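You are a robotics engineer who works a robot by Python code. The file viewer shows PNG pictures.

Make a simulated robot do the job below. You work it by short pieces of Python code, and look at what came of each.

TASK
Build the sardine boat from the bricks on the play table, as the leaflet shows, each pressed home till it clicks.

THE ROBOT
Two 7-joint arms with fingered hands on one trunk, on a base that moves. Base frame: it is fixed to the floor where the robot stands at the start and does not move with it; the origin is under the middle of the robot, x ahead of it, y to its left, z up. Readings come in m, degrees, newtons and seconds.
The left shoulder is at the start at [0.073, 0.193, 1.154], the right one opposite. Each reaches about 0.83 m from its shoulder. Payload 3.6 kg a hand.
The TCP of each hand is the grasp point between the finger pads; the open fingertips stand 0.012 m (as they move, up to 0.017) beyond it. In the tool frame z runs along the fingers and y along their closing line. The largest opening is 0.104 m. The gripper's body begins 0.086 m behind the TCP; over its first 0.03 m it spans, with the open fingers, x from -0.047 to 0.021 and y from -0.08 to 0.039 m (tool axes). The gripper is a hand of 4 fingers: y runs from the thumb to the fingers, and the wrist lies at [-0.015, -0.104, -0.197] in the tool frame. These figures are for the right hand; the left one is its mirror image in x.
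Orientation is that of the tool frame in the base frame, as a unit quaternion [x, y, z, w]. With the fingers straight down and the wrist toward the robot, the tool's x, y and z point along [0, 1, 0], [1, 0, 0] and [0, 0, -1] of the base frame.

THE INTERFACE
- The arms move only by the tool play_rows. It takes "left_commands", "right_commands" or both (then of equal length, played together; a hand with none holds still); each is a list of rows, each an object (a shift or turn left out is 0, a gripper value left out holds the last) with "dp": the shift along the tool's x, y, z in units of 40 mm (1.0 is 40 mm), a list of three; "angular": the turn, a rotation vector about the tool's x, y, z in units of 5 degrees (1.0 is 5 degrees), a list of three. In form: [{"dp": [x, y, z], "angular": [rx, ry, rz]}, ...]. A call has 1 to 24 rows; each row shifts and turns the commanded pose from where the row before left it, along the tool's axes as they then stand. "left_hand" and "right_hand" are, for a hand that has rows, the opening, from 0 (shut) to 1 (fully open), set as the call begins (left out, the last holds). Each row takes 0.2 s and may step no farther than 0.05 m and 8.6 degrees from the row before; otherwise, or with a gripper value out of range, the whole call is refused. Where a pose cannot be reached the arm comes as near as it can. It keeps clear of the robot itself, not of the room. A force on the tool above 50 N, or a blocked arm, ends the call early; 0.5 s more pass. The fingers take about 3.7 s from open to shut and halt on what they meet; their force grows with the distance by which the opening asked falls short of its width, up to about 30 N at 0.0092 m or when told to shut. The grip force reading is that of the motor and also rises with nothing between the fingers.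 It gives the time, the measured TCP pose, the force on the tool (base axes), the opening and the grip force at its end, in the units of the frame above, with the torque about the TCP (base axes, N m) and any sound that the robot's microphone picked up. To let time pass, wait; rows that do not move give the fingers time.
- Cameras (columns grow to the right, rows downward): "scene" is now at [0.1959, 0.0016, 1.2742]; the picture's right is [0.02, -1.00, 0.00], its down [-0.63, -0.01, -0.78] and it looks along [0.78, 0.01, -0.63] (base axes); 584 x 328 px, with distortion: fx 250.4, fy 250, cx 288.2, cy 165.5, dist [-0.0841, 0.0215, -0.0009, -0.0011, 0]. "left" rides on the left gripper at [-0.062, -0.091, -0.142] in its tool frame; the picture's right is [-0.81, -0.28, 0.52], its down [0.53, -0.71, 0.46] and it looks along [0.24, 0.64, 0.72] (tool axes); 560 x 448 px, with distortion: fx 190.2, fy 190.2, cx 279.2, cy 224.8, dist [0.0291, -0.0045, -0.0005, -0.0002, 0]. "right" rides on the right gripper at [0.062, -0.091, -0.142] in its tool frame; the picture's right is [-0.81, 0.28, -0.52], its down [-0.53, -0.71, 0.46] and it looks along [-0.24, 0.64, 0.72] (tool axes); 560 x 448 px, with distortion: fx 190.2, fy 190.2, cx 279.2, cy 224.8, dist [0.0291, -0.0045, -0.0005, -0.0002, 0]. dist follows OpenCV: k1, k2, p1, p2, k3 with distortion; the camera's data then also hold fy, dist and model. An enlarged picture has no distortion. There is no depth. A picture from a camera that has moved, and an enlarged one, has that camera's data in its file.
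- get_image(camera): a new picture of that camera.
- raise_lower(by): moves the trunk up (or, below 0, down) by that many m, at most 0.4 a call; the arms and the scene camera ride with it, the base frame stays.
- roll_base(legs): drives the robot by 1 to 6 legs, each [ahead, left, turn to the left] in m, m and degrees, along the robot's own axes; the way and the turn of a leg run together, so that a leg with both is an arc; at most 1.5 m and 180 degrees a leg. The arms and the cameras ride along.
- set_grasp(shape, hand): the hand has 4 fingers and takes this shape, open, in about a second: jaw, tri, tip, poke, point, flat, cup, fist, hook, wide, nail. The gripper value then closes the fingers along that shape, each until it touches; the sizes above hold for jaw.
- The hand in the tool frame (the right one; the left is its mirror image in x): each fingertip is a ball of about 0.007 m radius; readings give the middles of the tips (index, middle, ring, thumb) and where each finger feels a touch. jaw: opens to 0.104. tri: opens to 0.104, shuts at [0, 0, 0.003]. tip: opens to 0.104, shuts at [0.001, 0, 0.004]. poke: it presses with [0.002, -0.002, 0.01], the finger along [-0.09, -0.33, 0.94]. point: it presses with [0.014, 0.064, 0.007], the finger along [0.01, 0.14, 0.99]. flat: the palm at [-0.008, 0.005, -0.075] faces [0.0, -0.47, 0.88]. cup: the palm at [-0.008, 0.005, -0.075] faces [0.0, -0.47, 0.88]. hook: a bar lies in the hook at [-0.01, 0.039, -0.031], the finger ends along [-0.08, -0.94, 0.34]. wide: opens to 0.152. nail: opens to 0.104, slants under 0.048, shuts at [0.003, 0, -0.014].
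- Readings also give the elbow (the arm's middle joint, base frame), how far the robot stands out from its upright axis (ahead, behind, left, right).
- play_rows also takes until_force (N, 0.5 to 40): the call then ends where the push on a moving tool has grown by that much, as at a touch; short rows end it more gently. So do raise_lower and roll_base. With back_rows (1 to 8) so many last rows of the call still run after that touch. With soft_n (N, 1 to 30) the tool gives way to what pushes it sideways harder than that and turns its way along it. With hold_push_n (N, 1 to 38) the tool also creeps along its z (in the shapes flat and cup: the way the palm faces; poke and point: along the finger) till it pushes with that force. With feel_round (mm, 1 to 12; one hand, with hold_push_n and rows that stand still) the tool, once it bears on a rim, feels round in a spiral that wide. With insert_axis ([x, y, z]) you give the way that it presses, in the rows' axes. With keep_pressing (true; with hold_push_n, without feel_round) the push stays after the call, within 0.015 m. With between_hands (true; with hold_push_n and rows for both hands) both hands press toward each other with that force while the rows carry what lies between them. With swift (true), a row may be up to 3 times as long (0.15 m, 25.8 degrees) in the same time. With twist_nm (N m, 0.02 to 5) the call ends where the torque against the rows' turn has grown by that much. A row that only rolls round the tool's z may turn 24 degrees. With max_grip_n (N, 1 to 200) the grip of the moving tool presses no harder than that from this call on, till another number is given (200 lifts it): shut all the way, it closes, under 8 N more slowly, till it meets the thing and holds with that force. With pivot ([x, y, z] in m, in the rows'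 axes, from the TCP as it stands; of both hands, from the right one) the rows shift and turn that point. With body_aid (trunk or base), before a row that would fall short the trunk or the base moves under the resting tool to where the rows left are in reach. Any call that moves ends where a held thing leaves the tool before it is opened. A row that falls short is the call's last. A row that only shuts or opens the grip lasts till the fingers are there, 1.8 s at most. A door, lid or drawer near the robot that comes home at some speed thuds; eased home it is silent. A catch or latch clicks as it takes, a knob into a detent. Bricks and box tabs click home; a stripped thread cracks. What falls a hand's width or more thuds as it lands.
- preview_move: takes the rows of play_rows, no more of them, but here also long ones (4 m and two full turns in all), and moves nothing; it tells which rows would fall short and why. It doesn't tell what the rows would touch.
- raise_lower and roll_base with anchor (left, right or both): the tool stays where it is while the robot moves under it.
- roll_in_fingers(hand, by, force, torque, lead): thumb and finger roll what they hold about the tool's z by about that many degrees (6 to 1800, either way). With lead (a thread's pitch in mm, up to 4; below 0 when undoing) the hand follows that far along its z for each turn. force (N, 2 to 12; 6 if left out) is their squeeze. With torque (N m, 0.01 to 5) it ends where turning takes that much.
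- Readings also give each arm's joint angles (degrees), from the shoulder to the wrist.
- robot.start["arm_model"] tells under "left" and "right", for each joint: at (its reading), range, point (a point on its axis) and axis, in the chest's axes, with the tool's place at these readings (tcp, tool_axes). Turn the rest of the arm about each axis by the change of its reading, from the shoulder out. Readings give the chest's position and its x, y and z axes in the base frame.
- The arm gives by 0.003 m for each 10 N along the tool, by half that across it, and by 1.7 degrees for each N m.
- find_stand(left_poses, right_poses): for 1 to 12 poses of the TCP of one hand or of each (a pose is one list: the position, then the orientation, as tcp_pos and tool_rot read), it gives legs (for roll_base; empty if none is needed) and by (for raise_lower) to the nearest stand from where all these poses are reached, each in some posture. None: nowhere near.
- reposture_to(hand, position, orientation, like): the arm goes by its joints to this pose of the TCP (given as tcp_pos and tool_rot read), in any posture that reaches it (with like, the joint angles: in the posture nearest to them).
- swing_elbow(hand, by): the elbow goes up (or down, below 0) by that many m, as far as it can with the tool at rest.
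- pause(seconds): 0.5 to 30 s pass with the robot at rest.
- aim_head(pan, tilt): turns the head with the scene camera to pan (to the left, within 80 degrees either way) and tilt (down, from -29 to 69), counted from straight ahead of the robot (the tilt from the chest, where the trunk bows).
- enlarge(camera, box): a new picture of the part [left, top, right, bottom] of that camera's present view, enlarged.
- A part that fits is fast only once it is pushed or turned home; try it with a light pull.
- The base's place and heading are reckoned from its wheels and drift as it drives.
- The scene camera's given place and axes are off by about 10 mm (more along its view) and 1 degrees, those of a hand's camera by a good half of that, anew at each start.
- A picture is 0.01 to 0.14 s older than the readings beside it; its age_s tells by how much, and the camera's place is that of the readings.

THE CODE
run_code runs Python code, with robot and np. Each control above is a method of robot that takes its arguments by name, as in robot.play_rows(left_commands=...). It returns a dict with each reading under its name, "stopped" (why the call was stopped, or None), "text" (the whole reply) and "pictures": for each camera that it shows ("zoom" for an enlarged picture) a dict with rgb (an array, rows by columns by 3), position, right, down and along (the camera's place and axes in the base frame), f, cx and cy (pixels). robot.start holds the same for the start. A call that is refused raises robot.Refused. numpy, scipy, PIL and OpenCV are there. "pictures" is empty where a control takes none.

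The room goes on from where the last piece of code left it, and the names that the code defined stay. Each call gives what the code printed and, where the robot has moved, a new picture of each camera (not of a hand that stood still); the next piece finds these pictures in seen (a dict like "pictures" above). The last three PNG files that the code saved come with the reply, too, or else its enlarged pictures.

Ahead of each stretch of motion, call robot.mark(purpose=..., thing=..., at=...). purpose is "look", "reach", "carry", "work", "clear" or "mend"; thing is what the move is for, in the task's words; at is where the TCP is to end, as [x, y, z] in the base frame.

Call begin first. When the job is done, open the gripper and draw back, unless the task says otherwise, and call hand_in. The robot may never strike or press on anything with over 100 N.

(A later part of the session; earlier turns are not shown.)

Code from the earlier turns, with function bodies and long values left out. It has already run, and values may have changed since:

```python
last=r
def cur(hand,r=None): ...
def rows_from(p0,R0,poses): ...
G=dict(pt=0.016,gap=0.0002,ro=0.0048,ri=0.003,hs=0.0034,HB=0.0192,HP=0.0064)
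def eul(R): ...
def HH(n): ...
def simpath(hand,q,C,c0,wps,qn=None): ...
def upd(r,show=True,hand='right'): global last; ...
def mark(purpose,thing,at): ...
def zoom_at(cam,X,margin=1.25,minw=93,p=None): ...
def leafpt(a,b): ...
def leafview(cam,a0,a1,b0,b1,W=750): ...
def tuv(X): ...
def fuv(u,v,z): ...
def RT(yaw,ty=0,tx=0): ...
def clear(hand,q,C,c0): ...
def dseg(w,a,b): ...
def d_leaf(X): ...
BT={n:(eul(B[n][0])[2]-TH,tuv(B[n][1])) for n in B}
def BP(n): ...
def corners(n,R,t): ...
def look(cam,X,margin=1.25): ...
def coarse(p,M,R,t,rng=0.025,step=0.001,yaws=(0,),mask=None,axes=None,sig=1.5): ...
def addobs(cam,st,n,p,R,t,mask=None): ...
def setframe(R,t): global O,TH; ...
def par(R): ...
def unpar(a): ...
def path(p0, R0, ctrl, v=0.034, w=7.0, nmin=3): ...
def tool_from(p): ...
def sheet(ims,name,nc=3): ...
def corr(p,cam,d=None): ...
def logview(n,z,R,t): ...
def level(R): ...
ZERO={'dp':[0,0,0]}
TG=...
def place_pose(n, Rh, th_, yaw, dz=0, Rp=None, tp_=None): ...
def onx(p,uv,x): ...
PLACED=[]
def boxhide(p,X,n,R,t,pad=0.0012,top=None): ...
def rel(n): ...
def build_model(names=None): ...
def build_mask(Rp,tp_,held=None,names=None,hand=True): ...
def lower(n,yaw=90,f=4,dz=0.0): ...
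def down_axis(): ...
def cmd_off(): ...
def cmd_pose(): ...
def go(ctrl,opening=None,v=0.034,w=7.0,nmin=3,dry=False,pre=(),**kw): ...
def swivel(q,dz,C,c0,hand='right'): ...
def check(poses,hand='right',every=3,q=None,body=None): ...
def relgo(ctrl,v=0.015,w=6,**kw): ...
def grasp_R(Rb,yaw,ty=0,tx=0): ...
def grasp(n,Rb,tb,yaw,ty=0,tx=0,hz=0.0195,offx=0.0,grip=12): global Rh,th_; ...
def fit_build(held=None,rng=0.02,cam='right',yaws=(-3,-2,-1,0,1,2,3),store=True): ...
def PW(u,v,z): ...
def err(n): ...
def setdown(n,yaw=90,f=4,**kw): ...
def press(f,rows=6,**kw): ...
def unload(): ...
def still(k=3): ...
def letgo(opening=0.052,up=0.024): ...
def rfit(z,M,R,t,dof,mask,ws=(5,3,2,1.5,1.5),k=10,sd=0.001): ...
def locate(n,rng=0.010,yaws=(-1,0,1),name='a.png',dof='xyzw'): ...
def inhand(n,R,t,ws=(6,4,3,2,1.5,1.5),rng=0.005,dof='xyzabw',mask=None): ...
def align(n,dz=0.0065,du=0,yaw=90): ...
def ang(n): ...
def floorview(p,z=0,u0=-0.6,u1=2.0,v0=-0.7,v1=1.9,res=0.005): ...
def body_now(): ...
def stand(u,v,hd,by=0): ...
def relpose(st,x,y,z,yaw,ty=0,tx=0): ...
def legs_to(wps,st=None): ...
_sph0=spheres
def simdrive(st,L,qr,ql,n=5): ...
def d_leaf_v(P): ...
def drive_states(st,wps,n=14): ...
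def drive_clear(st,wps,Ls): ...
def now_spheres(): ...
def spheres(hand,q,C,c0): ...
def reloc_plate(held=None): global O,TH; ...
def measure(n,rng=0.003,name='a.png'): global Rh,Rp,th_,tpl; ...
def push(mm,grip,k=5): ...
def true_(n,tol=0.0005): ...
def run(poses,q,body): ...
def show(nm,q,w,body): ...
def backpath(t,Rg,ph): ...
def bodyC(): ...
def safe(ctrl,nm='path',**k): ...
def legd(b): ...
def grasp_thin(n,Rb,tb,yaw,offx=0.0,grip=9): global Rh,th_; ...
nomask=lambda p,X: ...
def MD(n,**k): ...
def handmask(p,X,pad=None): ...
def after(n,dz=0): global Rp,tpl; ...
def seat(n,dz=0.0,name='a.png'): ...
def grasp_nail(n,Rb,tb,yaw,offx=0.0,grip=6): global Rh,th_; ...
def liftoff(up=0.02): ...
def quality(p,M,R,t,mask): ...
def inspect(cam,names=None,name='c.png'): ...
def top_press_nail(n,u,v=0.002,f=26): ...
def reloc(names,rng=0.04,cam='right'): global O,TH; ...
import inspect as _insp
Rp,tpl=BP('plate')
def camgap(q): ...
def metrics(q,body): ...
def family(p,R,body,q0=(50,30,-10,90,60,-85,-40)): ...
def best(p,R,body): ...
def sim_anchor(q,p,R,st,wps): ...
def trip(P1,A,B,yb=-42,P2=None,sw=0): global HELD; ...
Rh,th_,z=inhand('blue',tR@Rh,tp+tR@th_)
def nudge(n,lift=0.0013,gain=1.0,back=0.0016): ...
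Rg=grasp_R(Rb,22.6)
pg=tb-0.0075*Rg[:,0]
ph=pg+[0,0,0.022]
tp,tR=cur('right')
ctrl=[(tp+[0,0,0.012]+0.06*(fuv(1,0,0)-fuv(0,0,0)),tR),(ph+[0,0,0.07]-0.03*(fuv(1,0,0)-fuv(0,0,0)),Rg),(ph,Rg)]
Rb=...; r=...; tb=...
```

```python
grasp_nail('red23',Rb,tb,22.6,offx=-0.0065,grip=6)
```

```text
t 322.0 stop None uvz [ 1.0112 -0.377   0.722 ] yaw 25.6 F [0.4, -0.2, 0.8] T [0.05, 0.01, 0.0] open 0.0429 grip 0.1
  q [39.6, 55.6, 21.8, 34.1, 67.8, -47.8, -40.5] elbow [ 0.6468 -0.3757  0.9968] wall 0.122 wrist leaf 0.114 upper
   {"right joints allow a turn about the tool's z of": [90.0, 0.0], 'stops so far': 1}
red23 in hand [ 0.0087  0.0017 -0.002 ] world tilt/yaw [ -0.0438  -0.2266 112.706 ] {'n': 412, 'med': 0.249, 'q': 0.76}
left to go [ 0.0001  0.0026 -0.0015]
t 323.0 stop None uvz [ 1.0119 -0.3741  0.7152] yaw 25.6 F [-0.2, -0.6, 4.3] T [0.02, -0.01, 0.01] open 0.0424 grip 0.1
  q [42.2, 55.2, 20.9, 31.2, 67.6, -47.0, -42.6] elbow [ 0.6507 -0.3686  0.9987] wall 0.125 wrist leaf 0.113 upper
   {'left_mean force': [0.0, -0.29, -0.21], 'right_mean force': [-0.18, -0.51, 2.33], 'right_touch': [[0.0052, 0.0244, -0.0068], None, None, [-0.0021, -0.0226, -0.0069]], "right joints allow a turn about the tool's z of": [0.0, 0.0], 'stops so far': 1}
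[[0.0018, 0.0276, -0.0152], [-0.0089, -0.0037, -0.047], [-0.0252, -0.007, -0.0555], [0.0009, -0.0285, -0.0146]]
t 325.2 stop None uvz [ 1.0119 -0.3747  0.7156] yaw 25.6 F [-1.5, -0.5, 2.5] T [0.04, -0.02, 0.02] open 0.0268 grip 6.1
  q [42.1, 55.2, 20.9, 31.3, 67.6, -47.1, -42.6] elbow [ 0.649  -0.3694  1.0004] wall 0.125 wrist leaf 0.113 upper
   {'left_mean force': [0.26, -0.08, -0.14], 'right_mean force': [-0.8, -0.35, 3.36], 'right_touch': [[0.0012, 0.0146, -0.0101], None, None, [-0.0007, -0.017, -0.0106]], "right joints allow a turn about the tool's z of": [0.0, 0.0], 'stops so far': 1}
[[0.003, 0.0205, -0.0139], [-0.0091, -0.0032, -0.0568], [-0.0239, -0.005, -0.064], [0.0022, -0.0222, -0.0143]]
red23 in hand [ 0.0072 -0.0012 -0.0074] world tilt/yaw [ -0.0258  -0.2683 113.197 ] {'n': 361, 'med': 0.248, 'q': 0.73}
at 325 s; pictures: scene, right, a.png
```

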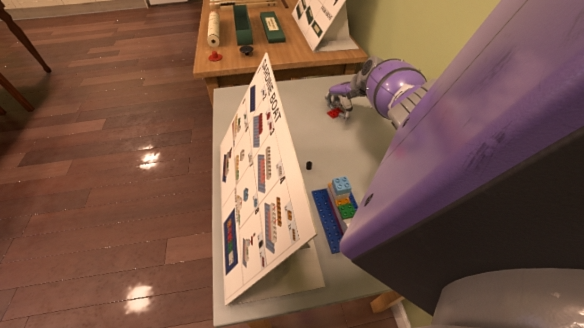

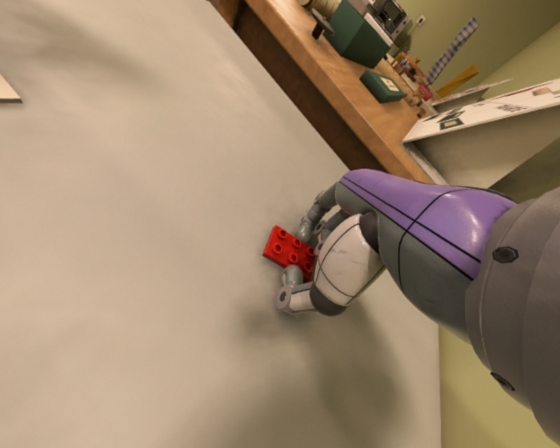

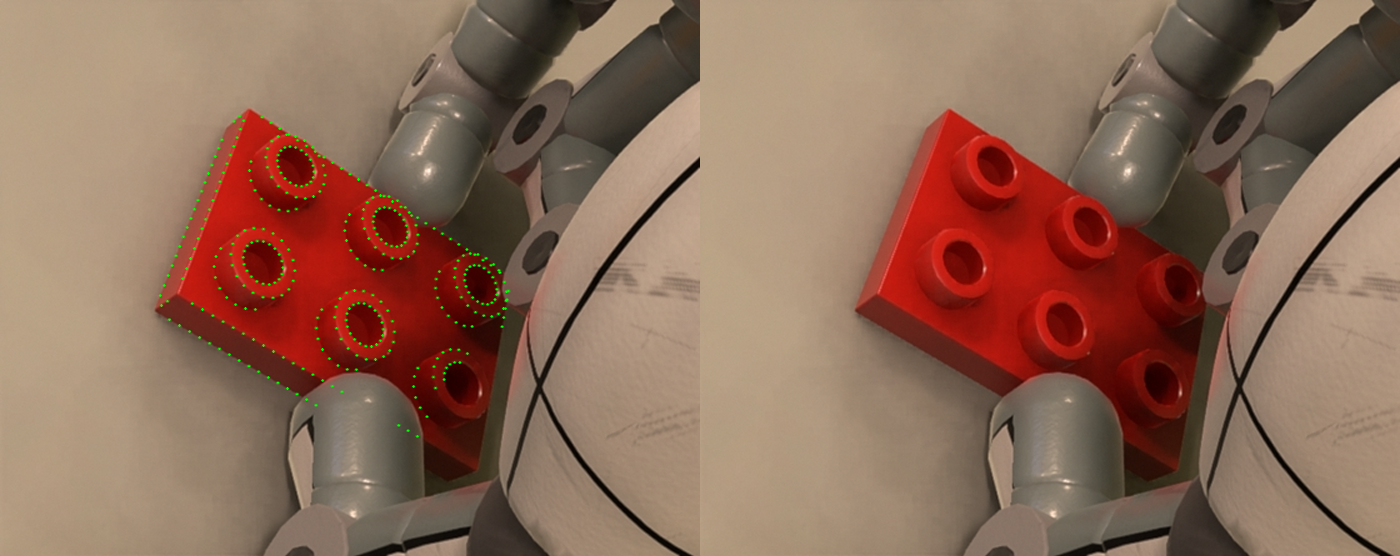

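```python
HELD=[(th_,0.03)];pc,Rcm=cmd_pose()
pe,Rt=place_pose('red23',Rh,th_,90,0.014);print(eul(BP('plate')[0].T@Rt@Rh),tuv(pe))
pre=[(pc+[0,0,z],Rcm) for z in (0.008,0.016,0.026)]
ctrl=[(fuv(0.99,-0.35,0.80),RT(35)),(fuv(0.82,-0.27,0.84),RT(75)),(pe+[0,0,0.022],Rt),(pe,Rt)]
if safe(ctrl):
    mark('carry','red 2x3 plate',place_pose('red23',Rh,th_,90,0)[0])
    r=go(ctrl,pre=pre)
    if not r['stopped']: measure('red23')
```

```text
[  0.   0. 180.] [ 0.6768 -0.2692  0.8208]
  path     wall 0.045 leaf 0.069 err -0.0000 minq2 32 pitch-left 30 elbow-left 21 [-18.  32.  55. 123.  88. -84. -60.] [ 0.434 -0.493  0.972]
t 329.1 stop None uvz [ 0.6766 -0.2697  0.8189] yaw 94.5 F [0.5, 0.5, 0.3] T [-0.03, -0.02, -0.02] open 0.0258 grip 6.2
  q [-16.8, 31.1, 55.4, 122.9, 86.9, -84.4, -60.2] elbow [ 0.4332 -0.4907  0.9677] wall 0.050 elbow leaf 0.091 tips
   {'right_touch': [[-0.0006, 0.0152, -0.0085], None, None, [-0.0009, -0.0175, -0.0078]], "right joints allow a turn about the tool's z of": [60.0, -170.0], 'stops so far': 1}
plate moved [ 0.0003 -0.0014 -0.001 ] [-0.119   0.1501 -0.0155] {'n': 2571, 'med': 0.253} q 0.69 (next best 0.49)
red23 in hand [ 0.0064 -0.0015 -0.005 ] world tilt/yaw [  -3.5461    8.604  -177.1835] {'n': 361, 'med': 0.271, 'q': 0.7}
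>> brick minus its place (mm) [ 0.0719  0.3729 10.7083] deg [-3.6649  8.7552  0.5768]
at 329 s; pictures: scene, right, a.png
```

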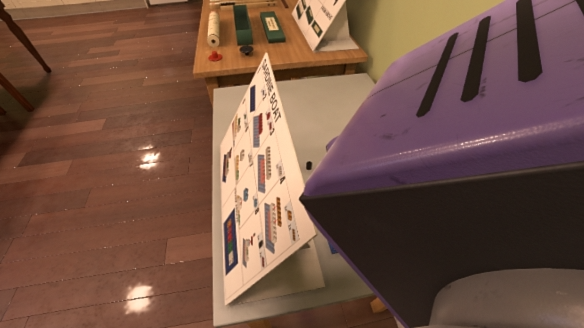

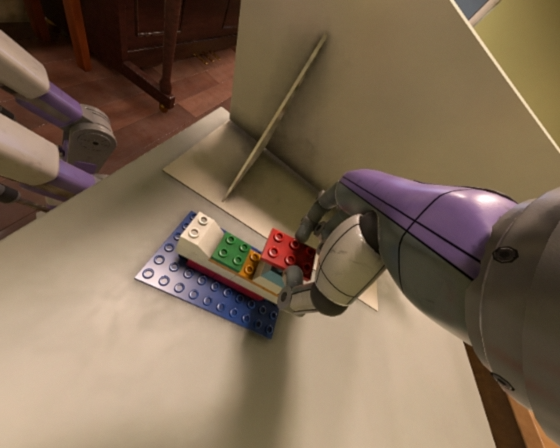

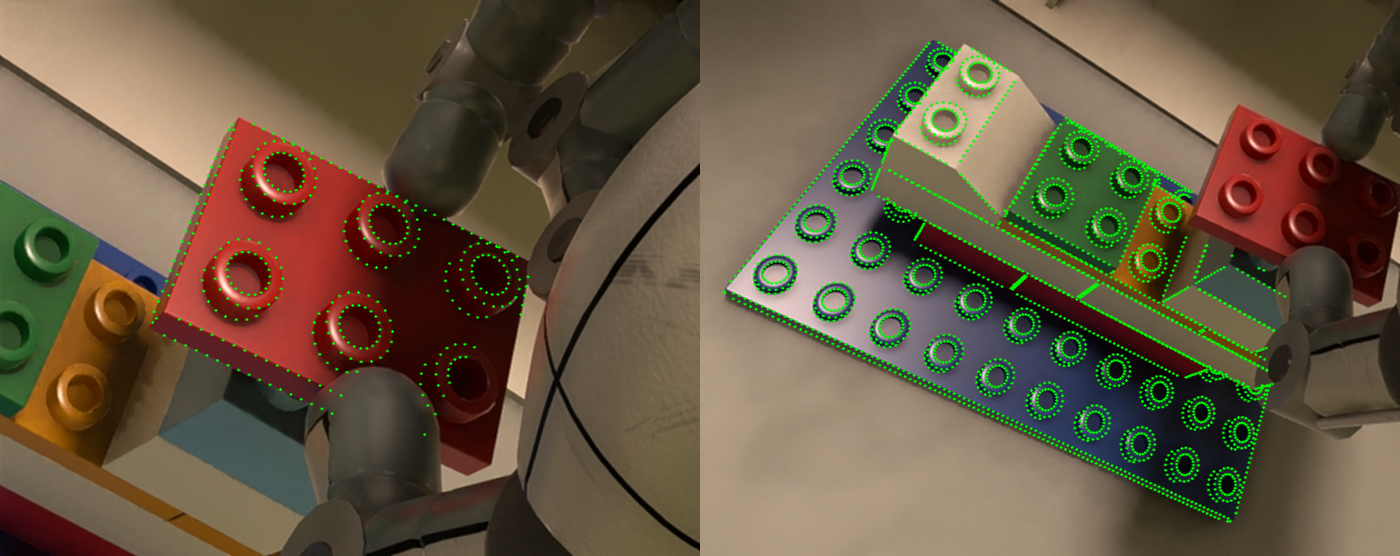

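```python
measure('red23');measure('red23')
pe,Rt=place_pose('red23',Rh,th_,90,0.0075,Rp,tpl);print(tuv(pe),par(Rt));safe([(pe,Rt)])
q,w=run(path(*cur('right'),[(pe,Rt)]),last['right_joint angles'],bodyC());print(camgap(q),last['right_fingertips'])
```

```text
plate moved [ 0.      0.     -0.0005] [-0.1237  0.1272  0.0005] {'n': 2552, 'med': 0.251} q 0.70 (next best 0.49)
red23 in hand [ 0.0064 -0.0015 -0.005 ] world tilt/yaw [  -3.5815    8.6209 -177.1461] {'n': 354, 'med': 0.258, 'q': 0.69}
>> brick minus its place (mm) [ 0.1194  0.3453 10.7092] deg [-3.7053  8.7495  0.613 ]
plate moved [ 0.     -0.     -0.0002] [-0.1241  0.1231  0.0013] {'n': 2551, 'med': 0.253} q 0.70 (next best 0.50)
red23 in hand [ 0.0064 -0.0014 -0.005 ] world tilt/yaw [  -3.6412    8.647  -177.1611] {'n': 358, 'med': 0.268, 'q': 0.69}
>> brick minus its place (mm) [ 0.1428  0.3794 10.6583] deg [-3.7655  8.7714  0.5966]
[ 0.6756 -0.2706  0.8147] [116.4817   4.0119   8.0812   0.2835]
  path     wall 0.047 leaf 0.091 err -0.0000 minq2 33 pitch-left 27 elbow-left 22 [-16.  37.  52. 118.  88. -88. -53.] [ 0.465 -0.493  0.978]
(np.float64(0.05882939184814458), np.float64(-0.07547035720389295)) [[0.003, 0.0205, -0.0139], [-0.0089, -0.0038, -0.0583], [-0.0253, -0.0035, -0.0664], [0.0009, -0.0225, -0.0139]]
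at 329 s; pictures: a.png
```

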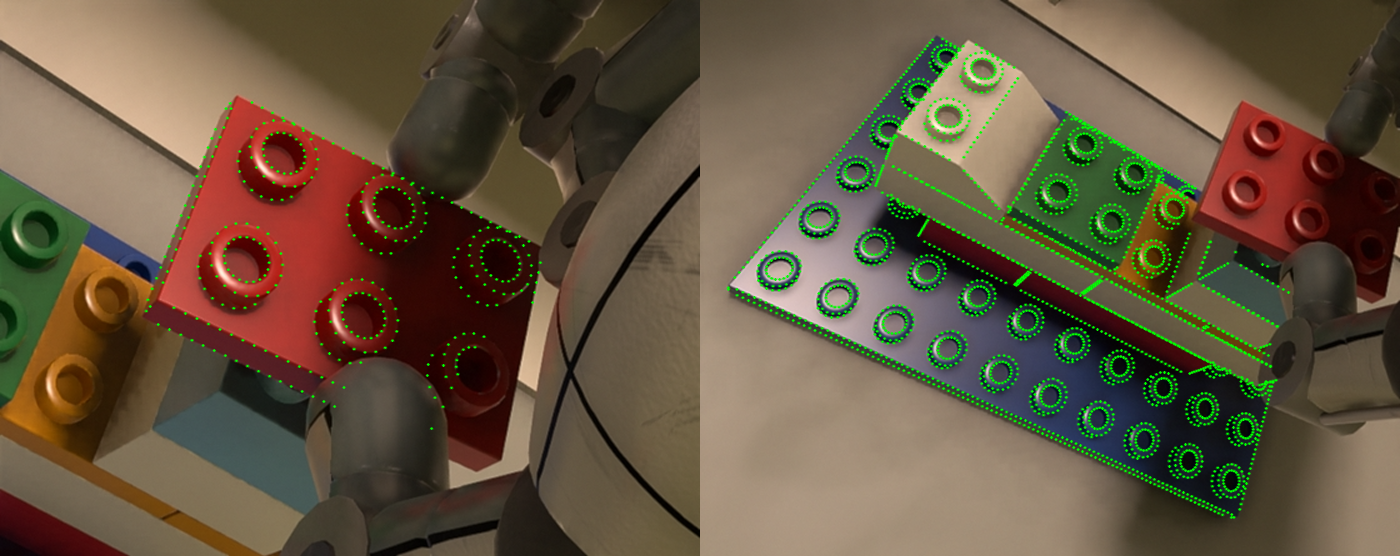

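```python
align('red23',dz=0.007)
```

```text
t 330.4 stop None uvz [ 0.6764 -0.2713  0.8156] yaw 94.2 F [-0.2, -0.6, -0.3] T [0.01, 0.03, 0.03] open 0.0258 grip 6.1
  q [-15.7, 37.7, 51.9, 118.5, 88.2, -88.1, -52.9] elbow [ 0.4626 -0.4915  0.9792] wall 0.046 elbow leaf 0.091 tips
   {'right_touch': [[-0.0018, 0.0157, -0.0091], None, None, [-0.0008, -0.017, -0.0081]], "right joints allow a turn about the tool's z of": [70.0, -160.0], 'stops so far': 1}
plate moved [ 0.0008 -0.0003 -0.    ] [-0.2666  0.2445 -0.0499] {'n': 2339, 'med': 0.254} q 0.67 (next best 0.45)
red23 in hand [ 0.0064 -0.0015 -0.005 ] world tilt/yaw [   0.3228   -0.2664 -177.3672] {'n': 368, 'med': 0.259, 'q': 0.72}
>> brick minus its place (mm) [-0.3632 -0.6807  8.3673] deg [ 0.0582 -0.0198  0.4593]
at 330 s; pictures: scene, right, a.png
```

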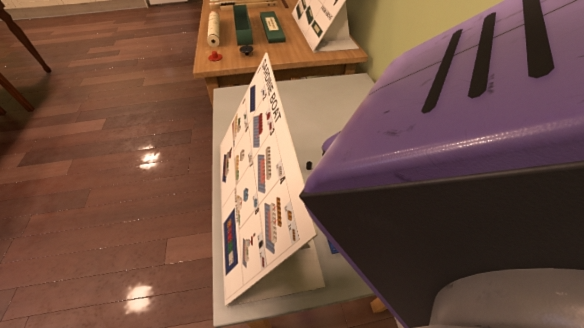

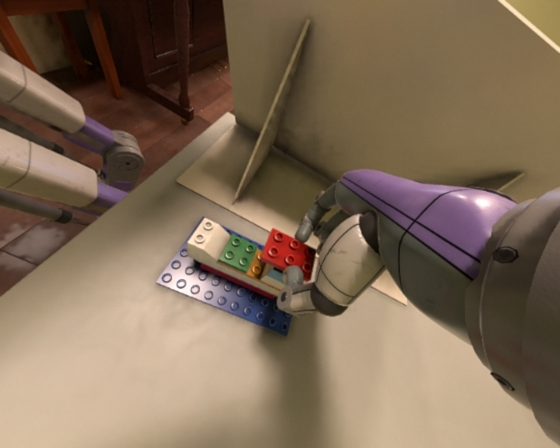

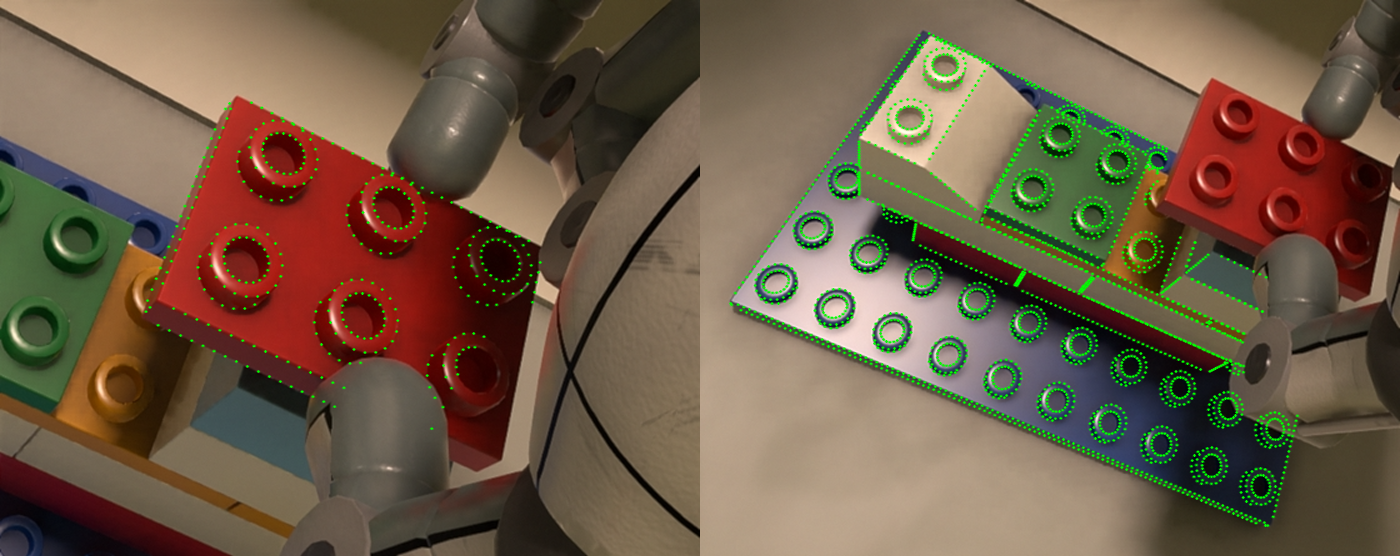

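```python
r=setdown('red23',f=3);measure('red23');print(true_('red23'),err('red23'))
```

```text
t 331.5 stop None uvz [ 0.6761 -0.271   0.8117] yaw 93.8 F [0.4, -1.1, 0.8] T [0.0, -0.01, 0.02] open 0.0258 grip 6.1
  q [-15.5, 37.7, 51.3, 118.0, 88.0, -87.8, -52.7] elbow [ 0.4662 -0.4915  0.9806] wall 0.047 elbow leaf 0.091 tips
   {'left_mean force': [0.03, -0.32, -0.05], 'right_mean force': [0.18, -0.01, 0.11], 'right_touch': [[-0.0011, 0.0154, -0.0089], None, None, [-0.0018, -0.0166, -0.0077]], "right joints allow a turn about the tool's z of": [70.0, -160.0], 'stops so far': 1}
plate moved [-0.0001 -0.0002 -0.0005] [-0.3051  0.1821  0.1473] {'n': 2313, 'med': 0.259} q 0.66 (next best 0.44)
red23 in hand [ 0.0064 -0.0015 -0.005 ] world tilt/yaw [   0.2434   -0.6212 -177.7751] {'n': 368, 'med': 0.257, 'q': 0.74}
>> brick minus its place (mm) [-0.2857 -0.221   4.9368] deg [-0.062  -0.4397 -0.0936]
True [-0.0002 -0.      0.0049]
at 332 s; pictures: scene, right, a.png
```

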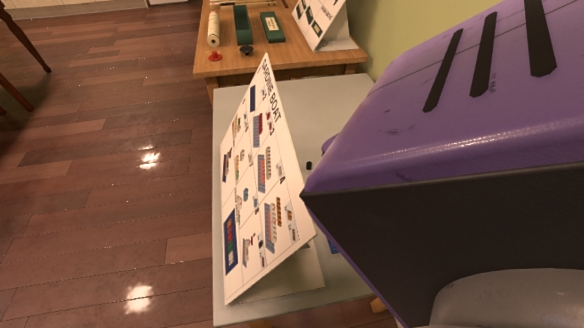

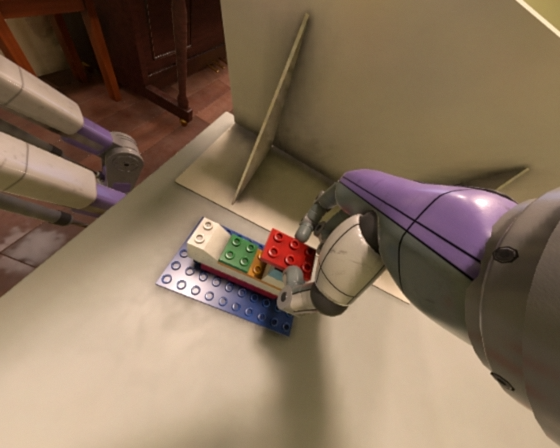

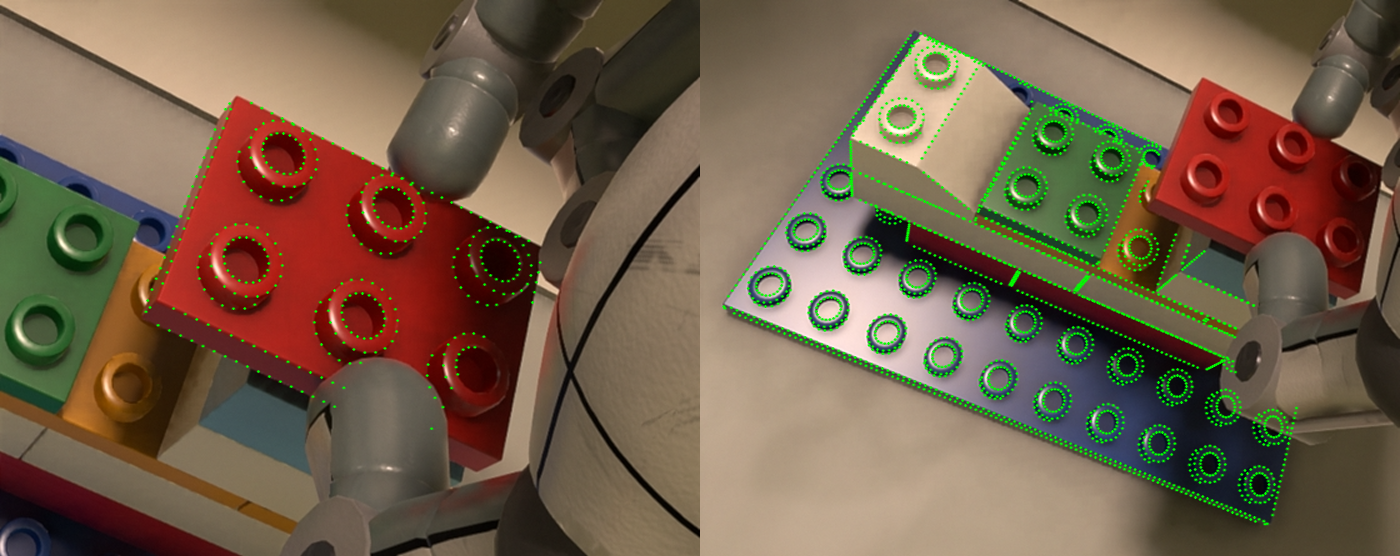

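```python
mark('work','red 2x3 plate',place_pose('red23',Rh,th_,90,0,Rp,tpl)[0])
r=press(9,5,max_grip_n=8);measure('red23');print(true_('red23'),err('red23'))
```

```text
t 332.9 stop None uvz [ 0.677  -0.2705  0.808 ] yaw 93.7 F [-0.2, -1.8, 7.1] T [-0.01, 0.01, 0.03] open 0.0265 grip 7.6
  q [-15.4, 37.5, 50.7, 117.4, 87.7, -87.4, -53.4] elbow [ 0.4637 -0.4936  0.9792] wall 0.047 elbow leaf 0.090 tips
   {'left_mean force': [0.04, 0.14, -0.14], 'right_mean force': [0.66, -1.48, 5.68], 'right_touch': [[0.0026, 0.0151, -0.0139], None, None, [0.0003, -0.0165, -0.0102]], "right joints allow a turn about the tool's z of": [80.0, -160.0], 'stops so far': 1}
[[0.0032, 0.0189, -0.0147], [-0.0089, -0.0038, -0.0583], [-0.0253, -0.0035, -0.0664], [0.002, -0.0212, -0.0154]]
plate moved [0.0007 0.0014 0.0004] [-0.2269  0.103  -0.0325] {'n': 2265, 'med': 0.258} q 0.65 (next best 0.44)
red23 in hand [ 0.0067 -0.0008 -0.0073] world tilt/yaw [  -2.6219    1.6342 -178.1087] {'n': 355, 'med': 0.281, 'q': 0.65}
>> brick minus its place (mm) [ 0.0388 -0.1697  2.8069] deg [-2.8496  1.7356 -0.4039]
True [0.0001 0.     0.0028]
at 333 s; pictures: scene, right, a.png
```

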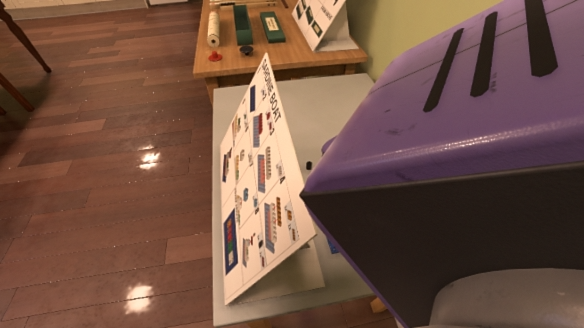

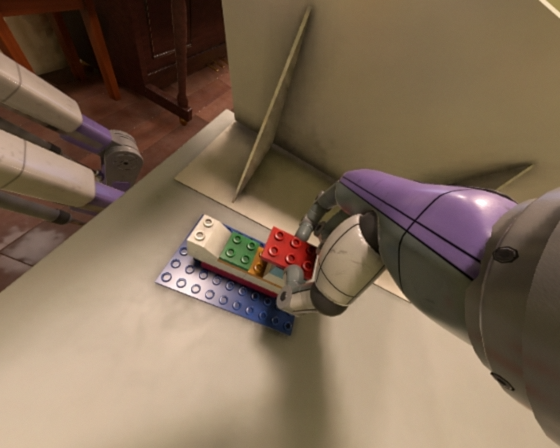

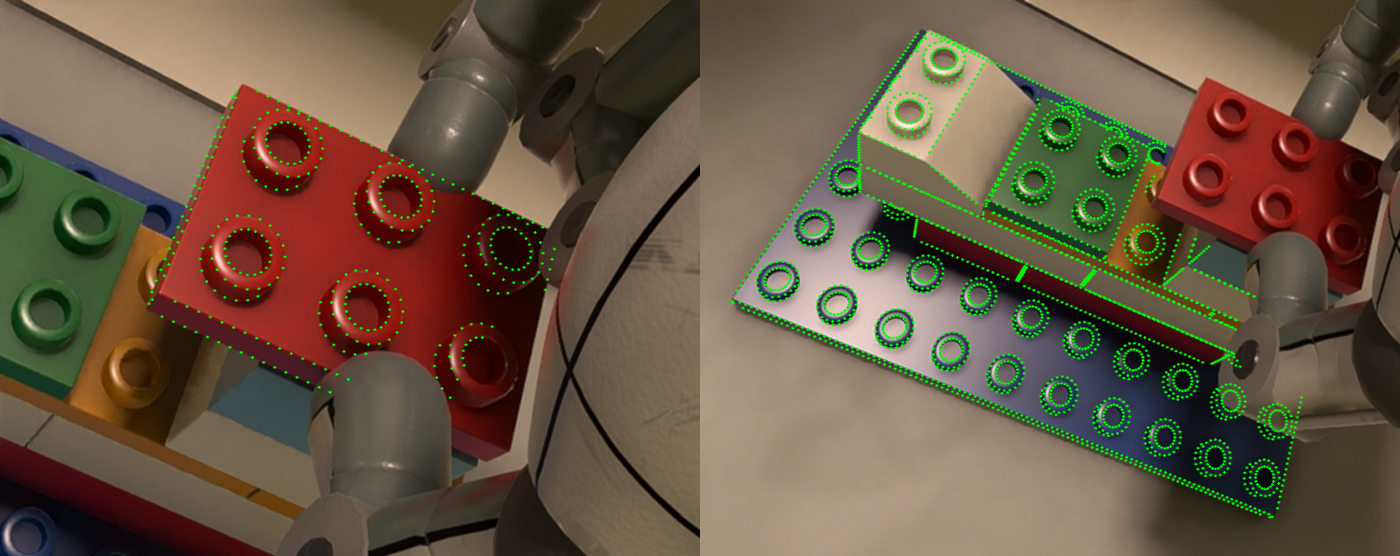

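```python
pc,Rcm=cmd_pose();tp,tR=cur('right');print(tuv(pc),tuv(tp))
r=unload()
pc,Rcm=cmd_pose();Rq=RT(BT['plate'][0]+89,0,3)
r=upd(robot.play_rows(right_commands=[ZERO]+rows_from(pc,Rcm,[(pc+[0,0,0.005],Rcm)]+path(pc+[0,0,0.005],Rcm,[(pc+[0,0,0.0175],Rq)],0.01,5,2)),right_hand=0.045/0.104))
HELD=[];measure_free=lambda n:after(n)
after('red23')
```

```text
[ 0.6763 -0.2698  0.8056] [ 0.677  -0.2705  0.808 ]
t 333.4 stop None uvz [ 0.6752 -0.2711  0.8095] yaw 93.7 F [-0.1, -0.1, 1.0] T [-0.01, -0.01, 0.0] open 0.0254 grip 8.2
  q [-15.5, 37.5, 50.9, 117.5, 87.8, -87.5, -53.2] elbow [ 0.4637 -0.4936  0.9792] wall 0.047 elbow leaf 0.091 tips
   {'right_touch': [[0.003, 0.0155, -0.0123], None, None, [-0.0018, -0.0158, -0.0094]], "right joints allow a turn about the tool's z of": [70.0, -160.0], 'stops so far': 1}
t 335.9 stop None uvz [ 0.6766 -0.2706  0.8262] yaw 94.6 F [0.6, 0.3, -0.5] T [0.0, 0.0, 0.03] open 0.045 grip 0.0
  q [-17.6, 33.2, 55.6, 124.7, 85.5, -85.3, -56.6] elbow [ 0.4411 -0.4943  0.9738] wall 0.045 elbow leaf 0.092 tips
   {"right joints allow a turn about the tool's z of": [50.0, -170.0], 'stops so far': 1}
plate moved [-0.0012 -0.0006  0.0003] [-0.196   0.238  -0.0018] {'n': 2545, 'med': 0.258} q 0.68 (next best 0.50)
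>> red23 on grid: height (mm) 2.63 slope up toward +u,+v (deg) [1.65 4.07] {'n': 409, 'med': 0.27} q 0.70
at 336 s; pictures: scene, right, a.png
```

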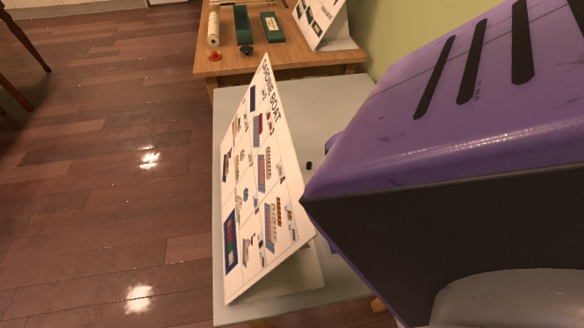

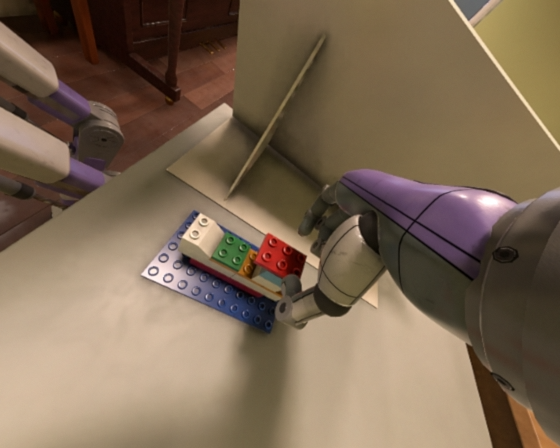

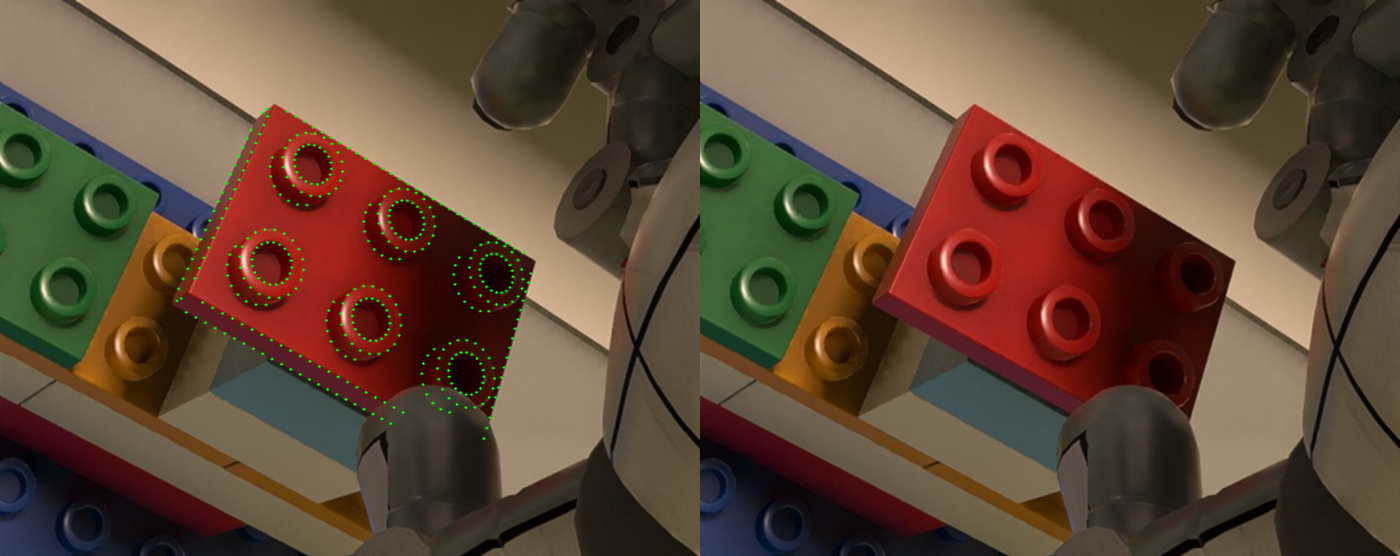

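```python
n='red23';Rq=RT(BT['plate'][0]+89,0,3);p1=tpl+Rp@np.array([0.032+0.003,0.002,TG[n][2]+HH(n)+G['hs']-0.0075+0.0068])
mark('work','red 2x3 plate',p1-[0,0,0.008])
tp,tR=cur('right');poses=path(tp,tR,[(p1,Rq)],0.01,5)
r=upd(robot.play_rows(right_commands=rows_from(tp,tR,poses)+[ZERO]*4,right_hand=0,max_grip_n=12))
after(n);tp,tR=cur('right');F=np.array(last['right_fingertips']);tips=(tp+F[[0,3]]@tR.T-tpl)@Rp;print(tips)
if abs(tips[:,0].mean()-0.032)<0.0025 and abs(tips[:,1].mean()-0.002)<0.003:
    r=press(26,8);after(n)
```

```text
t 337.8 stop None uvz [ 0.6814 -0.269   0.8224] yaw 94.1 F [0.5, 0.9, -0.1] T [0.02, 0.01, -0.03] open 0.0013 grip 0.1
  q [-17.0, 33.6, 54.8, 123.8, 85.0, -84.8, -56.4] elbow [ 0.4456 -0.4922  0.9747] wall 0.046 elbow leaf 0.094 tips
   {'left_mean force': [0.03, -0.03, 0.13], 'right_mean force': [0.23, 0.06, 0.17], "right joints allow a turn about the tool's z of": [60.0, -170.0], 'stops so far': 1}
plate moved [ 0.001   0.0001 -0.0002] [-0.1699  0.143   0.0106] {'n': 2555, 'med': 0.252} q 0.69 (next best 0.48)
>> red23 on grid: height (mm) 2.51 slope up toward +u,+v (deg) [1.54 4.02] {'n': 312, 'med': 0.487} q 0.61
[[ 0.0296  0.006   0.1124]
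 [ 0.0304 -0.0099  0.1133]]
at 338 s; pictures: scene, right, a.png
```

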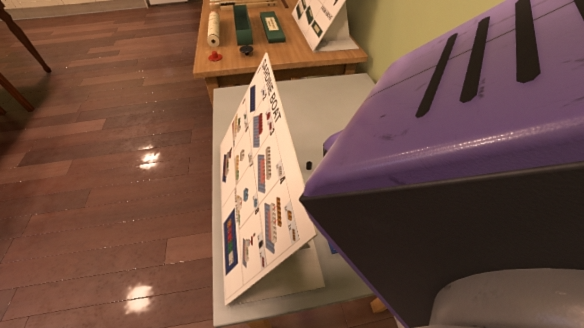

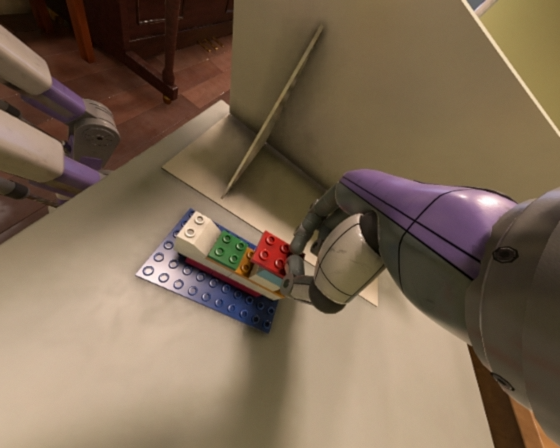

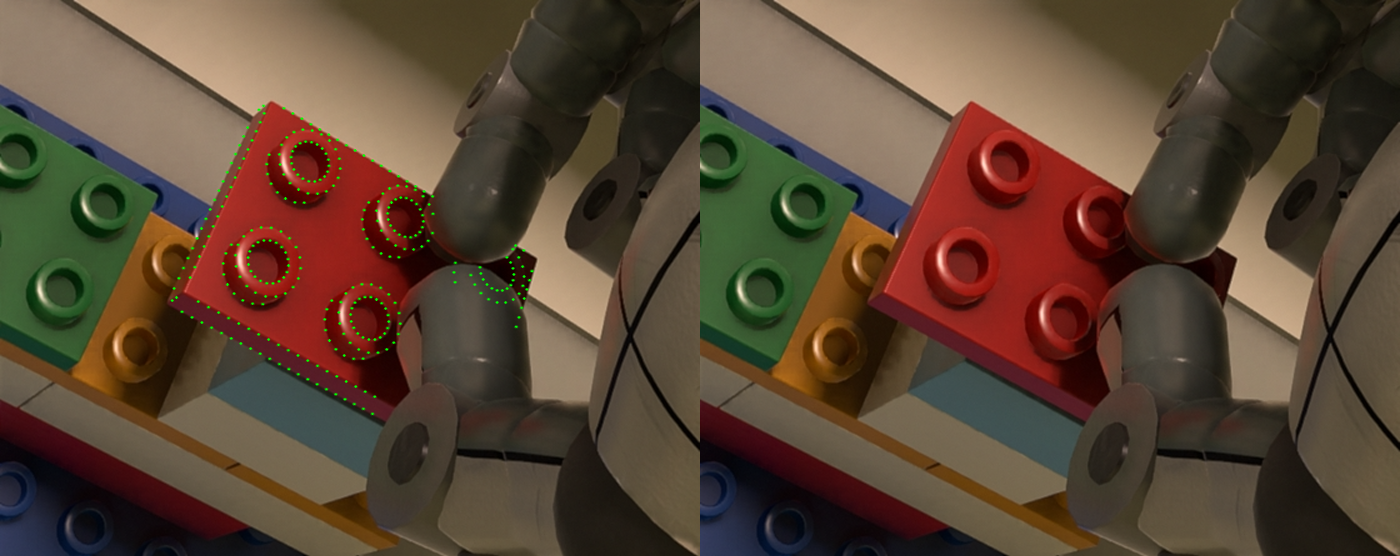

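```python
d=Rp@np.array([0.002,0.0028,0])
r=upd(robot.play_rows(right_commands=rows_from(tp,tR,[(tp+d,tR)])+[ZERO]*7,hold_push_n=26,insert_axis=down_axis()));after(n)
tp,tR=cur('right');F=np.array(last['right_fingertips']);print((tp+F[[0,3]]@tR.T-tpl)@Rp)
```

```text
t 339.5 stop None uvz [ 0.6839 -0.264   0.8135] yaw 94.2 F [-0.6, -0.7, 26.0] T [0.01, 0.02, 0.05] open 0.0001 grip 5.3
  q [-16.2, 33.7, 52.7, 122.5, 84.0, -83.3, -57.4] elbow [ 0.4442 -0.4906  0.9713] wall 0.050 elbow leaf 0.091 tips
   {'left_mean force': [-0.18, -0.11, -0.08], 'right_mean force': [1.14, -0.62, 18.02], 'right_touch': [[0.002, 0.0008, -0.0106], None, None, None], "right joints allow a turn about the tool's z of": [70.0, -170.0], 'heard': 'click', 'stops so far': 1}
plate moved [-0.0003  0.0003 -0.    ] [-0.1788  0.1655  0.0746] {'n': 2545, 'med': 0.252} q 0.68 (next best 0.47)
>> red23 on grid: height (mm) -0.07 slope up toward +u,+v (deg) [-0.41 -0.05] {'n': 297, 'med': 0.255} q 0.75
[[ 0.0324  0.0094  0.1062]
 [ 0.0348 -0.001   0.107 ]]
at 340 s; pictures: scene, right, a.png
```

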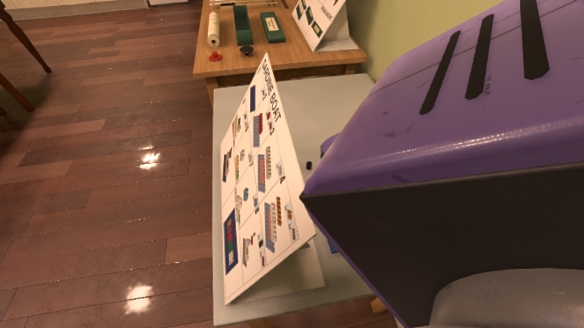

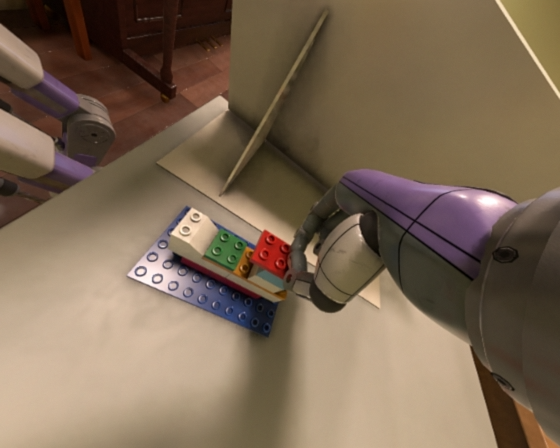

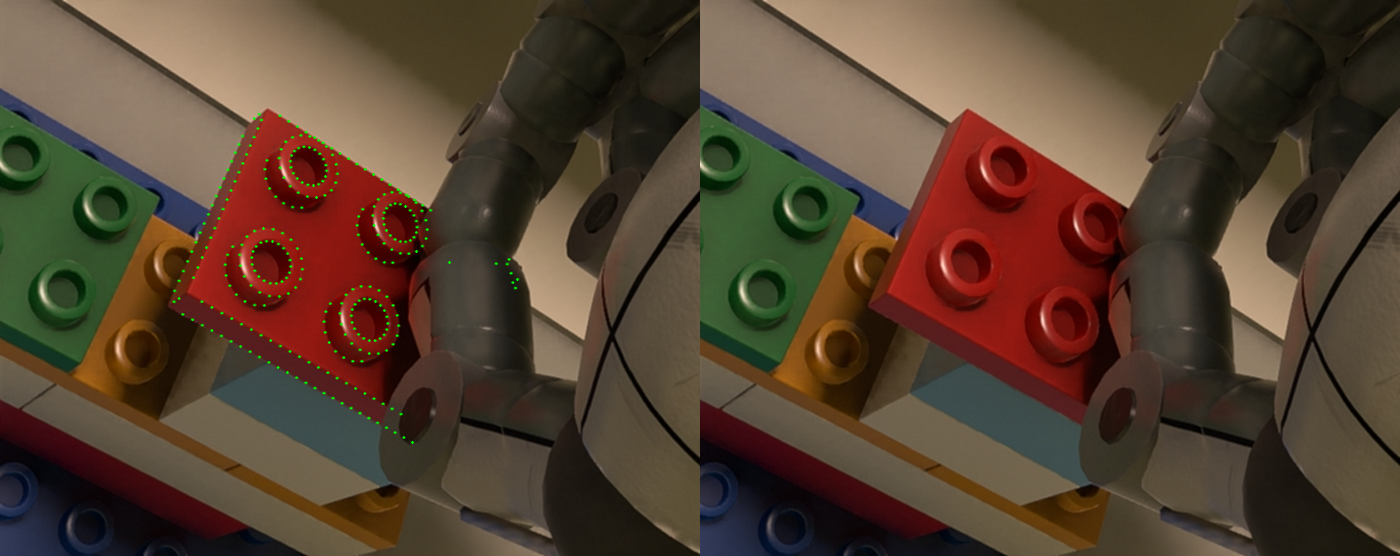

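```python
mark('clear','red 2x3 plate',cur('right')[0]+[0,0,0.04])
r=liftoff(0.036)
if cur('right')[0][2]<fuv(0,0,0.846)[2]:
    pc,Rcm=cmd_pose();r=go([(np.r_[pc[:2],fuv(0,0,0.852)[2]],Rcm)])
PLACED.append('red23');after('red23')
Rk,tk=BP('black')
for y in (30,45,60,75,90,105,120):
    Rg=RT(y);c=[(tk+[0,0,0.12],Rg),(tk+[0,0,0.018],Rg)];safe(c,str(y))
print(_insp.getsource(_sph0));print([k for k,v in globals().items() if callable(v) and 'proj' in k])
```

```text
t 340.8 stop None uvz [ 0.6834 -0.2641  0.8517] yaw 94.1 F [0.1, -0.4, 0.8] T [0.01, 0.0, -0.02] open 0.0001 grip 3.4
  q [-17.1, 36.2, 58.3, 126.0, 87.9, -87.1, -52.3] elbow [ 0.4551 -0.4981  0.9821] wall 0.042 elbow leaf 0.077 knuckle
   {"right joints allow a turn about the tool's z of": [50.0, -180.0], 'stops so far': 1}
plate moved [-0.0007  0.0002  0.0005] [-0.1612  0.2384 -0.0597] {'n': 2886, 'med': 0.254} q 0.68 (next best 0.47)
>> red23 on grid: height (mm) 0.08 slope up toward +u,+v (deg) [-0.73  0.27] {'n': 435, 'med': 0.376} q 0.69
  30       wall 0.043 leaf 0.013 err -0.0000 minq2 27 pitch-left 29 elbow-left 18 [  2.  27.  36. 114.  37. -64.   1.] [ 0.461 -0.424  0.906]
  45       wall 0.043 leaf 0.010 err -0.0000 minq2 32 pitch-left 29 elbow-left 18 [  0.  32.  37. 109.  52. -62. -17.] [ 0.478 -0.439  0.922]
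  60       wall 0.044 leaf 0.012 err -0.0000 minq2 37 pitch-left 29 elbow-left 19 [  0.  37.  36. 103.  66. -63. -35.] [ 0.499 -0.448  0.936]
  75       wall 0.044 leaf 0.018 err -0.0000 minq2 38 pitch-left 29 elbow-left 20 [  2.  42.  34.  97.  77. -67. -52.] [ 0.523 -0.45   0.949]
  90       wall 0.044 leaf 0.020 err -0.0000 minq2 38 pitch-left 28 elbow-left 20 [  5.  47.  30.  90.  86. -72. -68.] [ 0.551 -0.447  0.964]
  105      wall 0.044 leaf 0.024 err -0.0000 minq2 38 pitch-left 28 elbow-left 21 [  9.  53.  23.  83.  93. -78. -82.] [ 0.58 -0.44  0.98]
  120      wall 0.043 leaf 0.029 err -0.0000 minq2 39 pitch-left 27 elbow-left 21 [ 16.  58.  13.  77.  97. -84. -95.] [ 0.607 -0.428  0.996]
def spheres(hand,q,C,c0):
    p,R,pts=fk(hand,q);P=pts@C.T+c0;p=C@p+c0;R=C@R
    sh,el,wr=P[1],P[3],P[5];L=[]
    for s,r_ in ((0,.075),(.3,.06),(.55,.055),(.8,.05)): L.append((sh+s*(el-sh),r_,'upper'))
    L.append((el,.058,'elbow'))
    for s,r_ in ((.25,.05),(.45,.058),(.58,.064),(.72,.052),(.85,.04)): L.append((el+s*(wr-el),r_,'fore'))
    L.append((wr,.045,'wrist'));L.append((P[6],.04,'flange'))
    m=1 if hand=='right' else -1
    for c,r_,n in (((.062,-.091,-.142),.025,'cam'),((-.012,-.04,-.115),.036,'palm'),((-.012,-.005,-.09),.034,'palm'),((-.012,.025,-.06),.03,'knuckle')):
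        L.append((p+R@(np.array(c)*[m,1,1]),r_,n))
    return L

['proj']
at 341 s; pictures: scene, right, a.png
```

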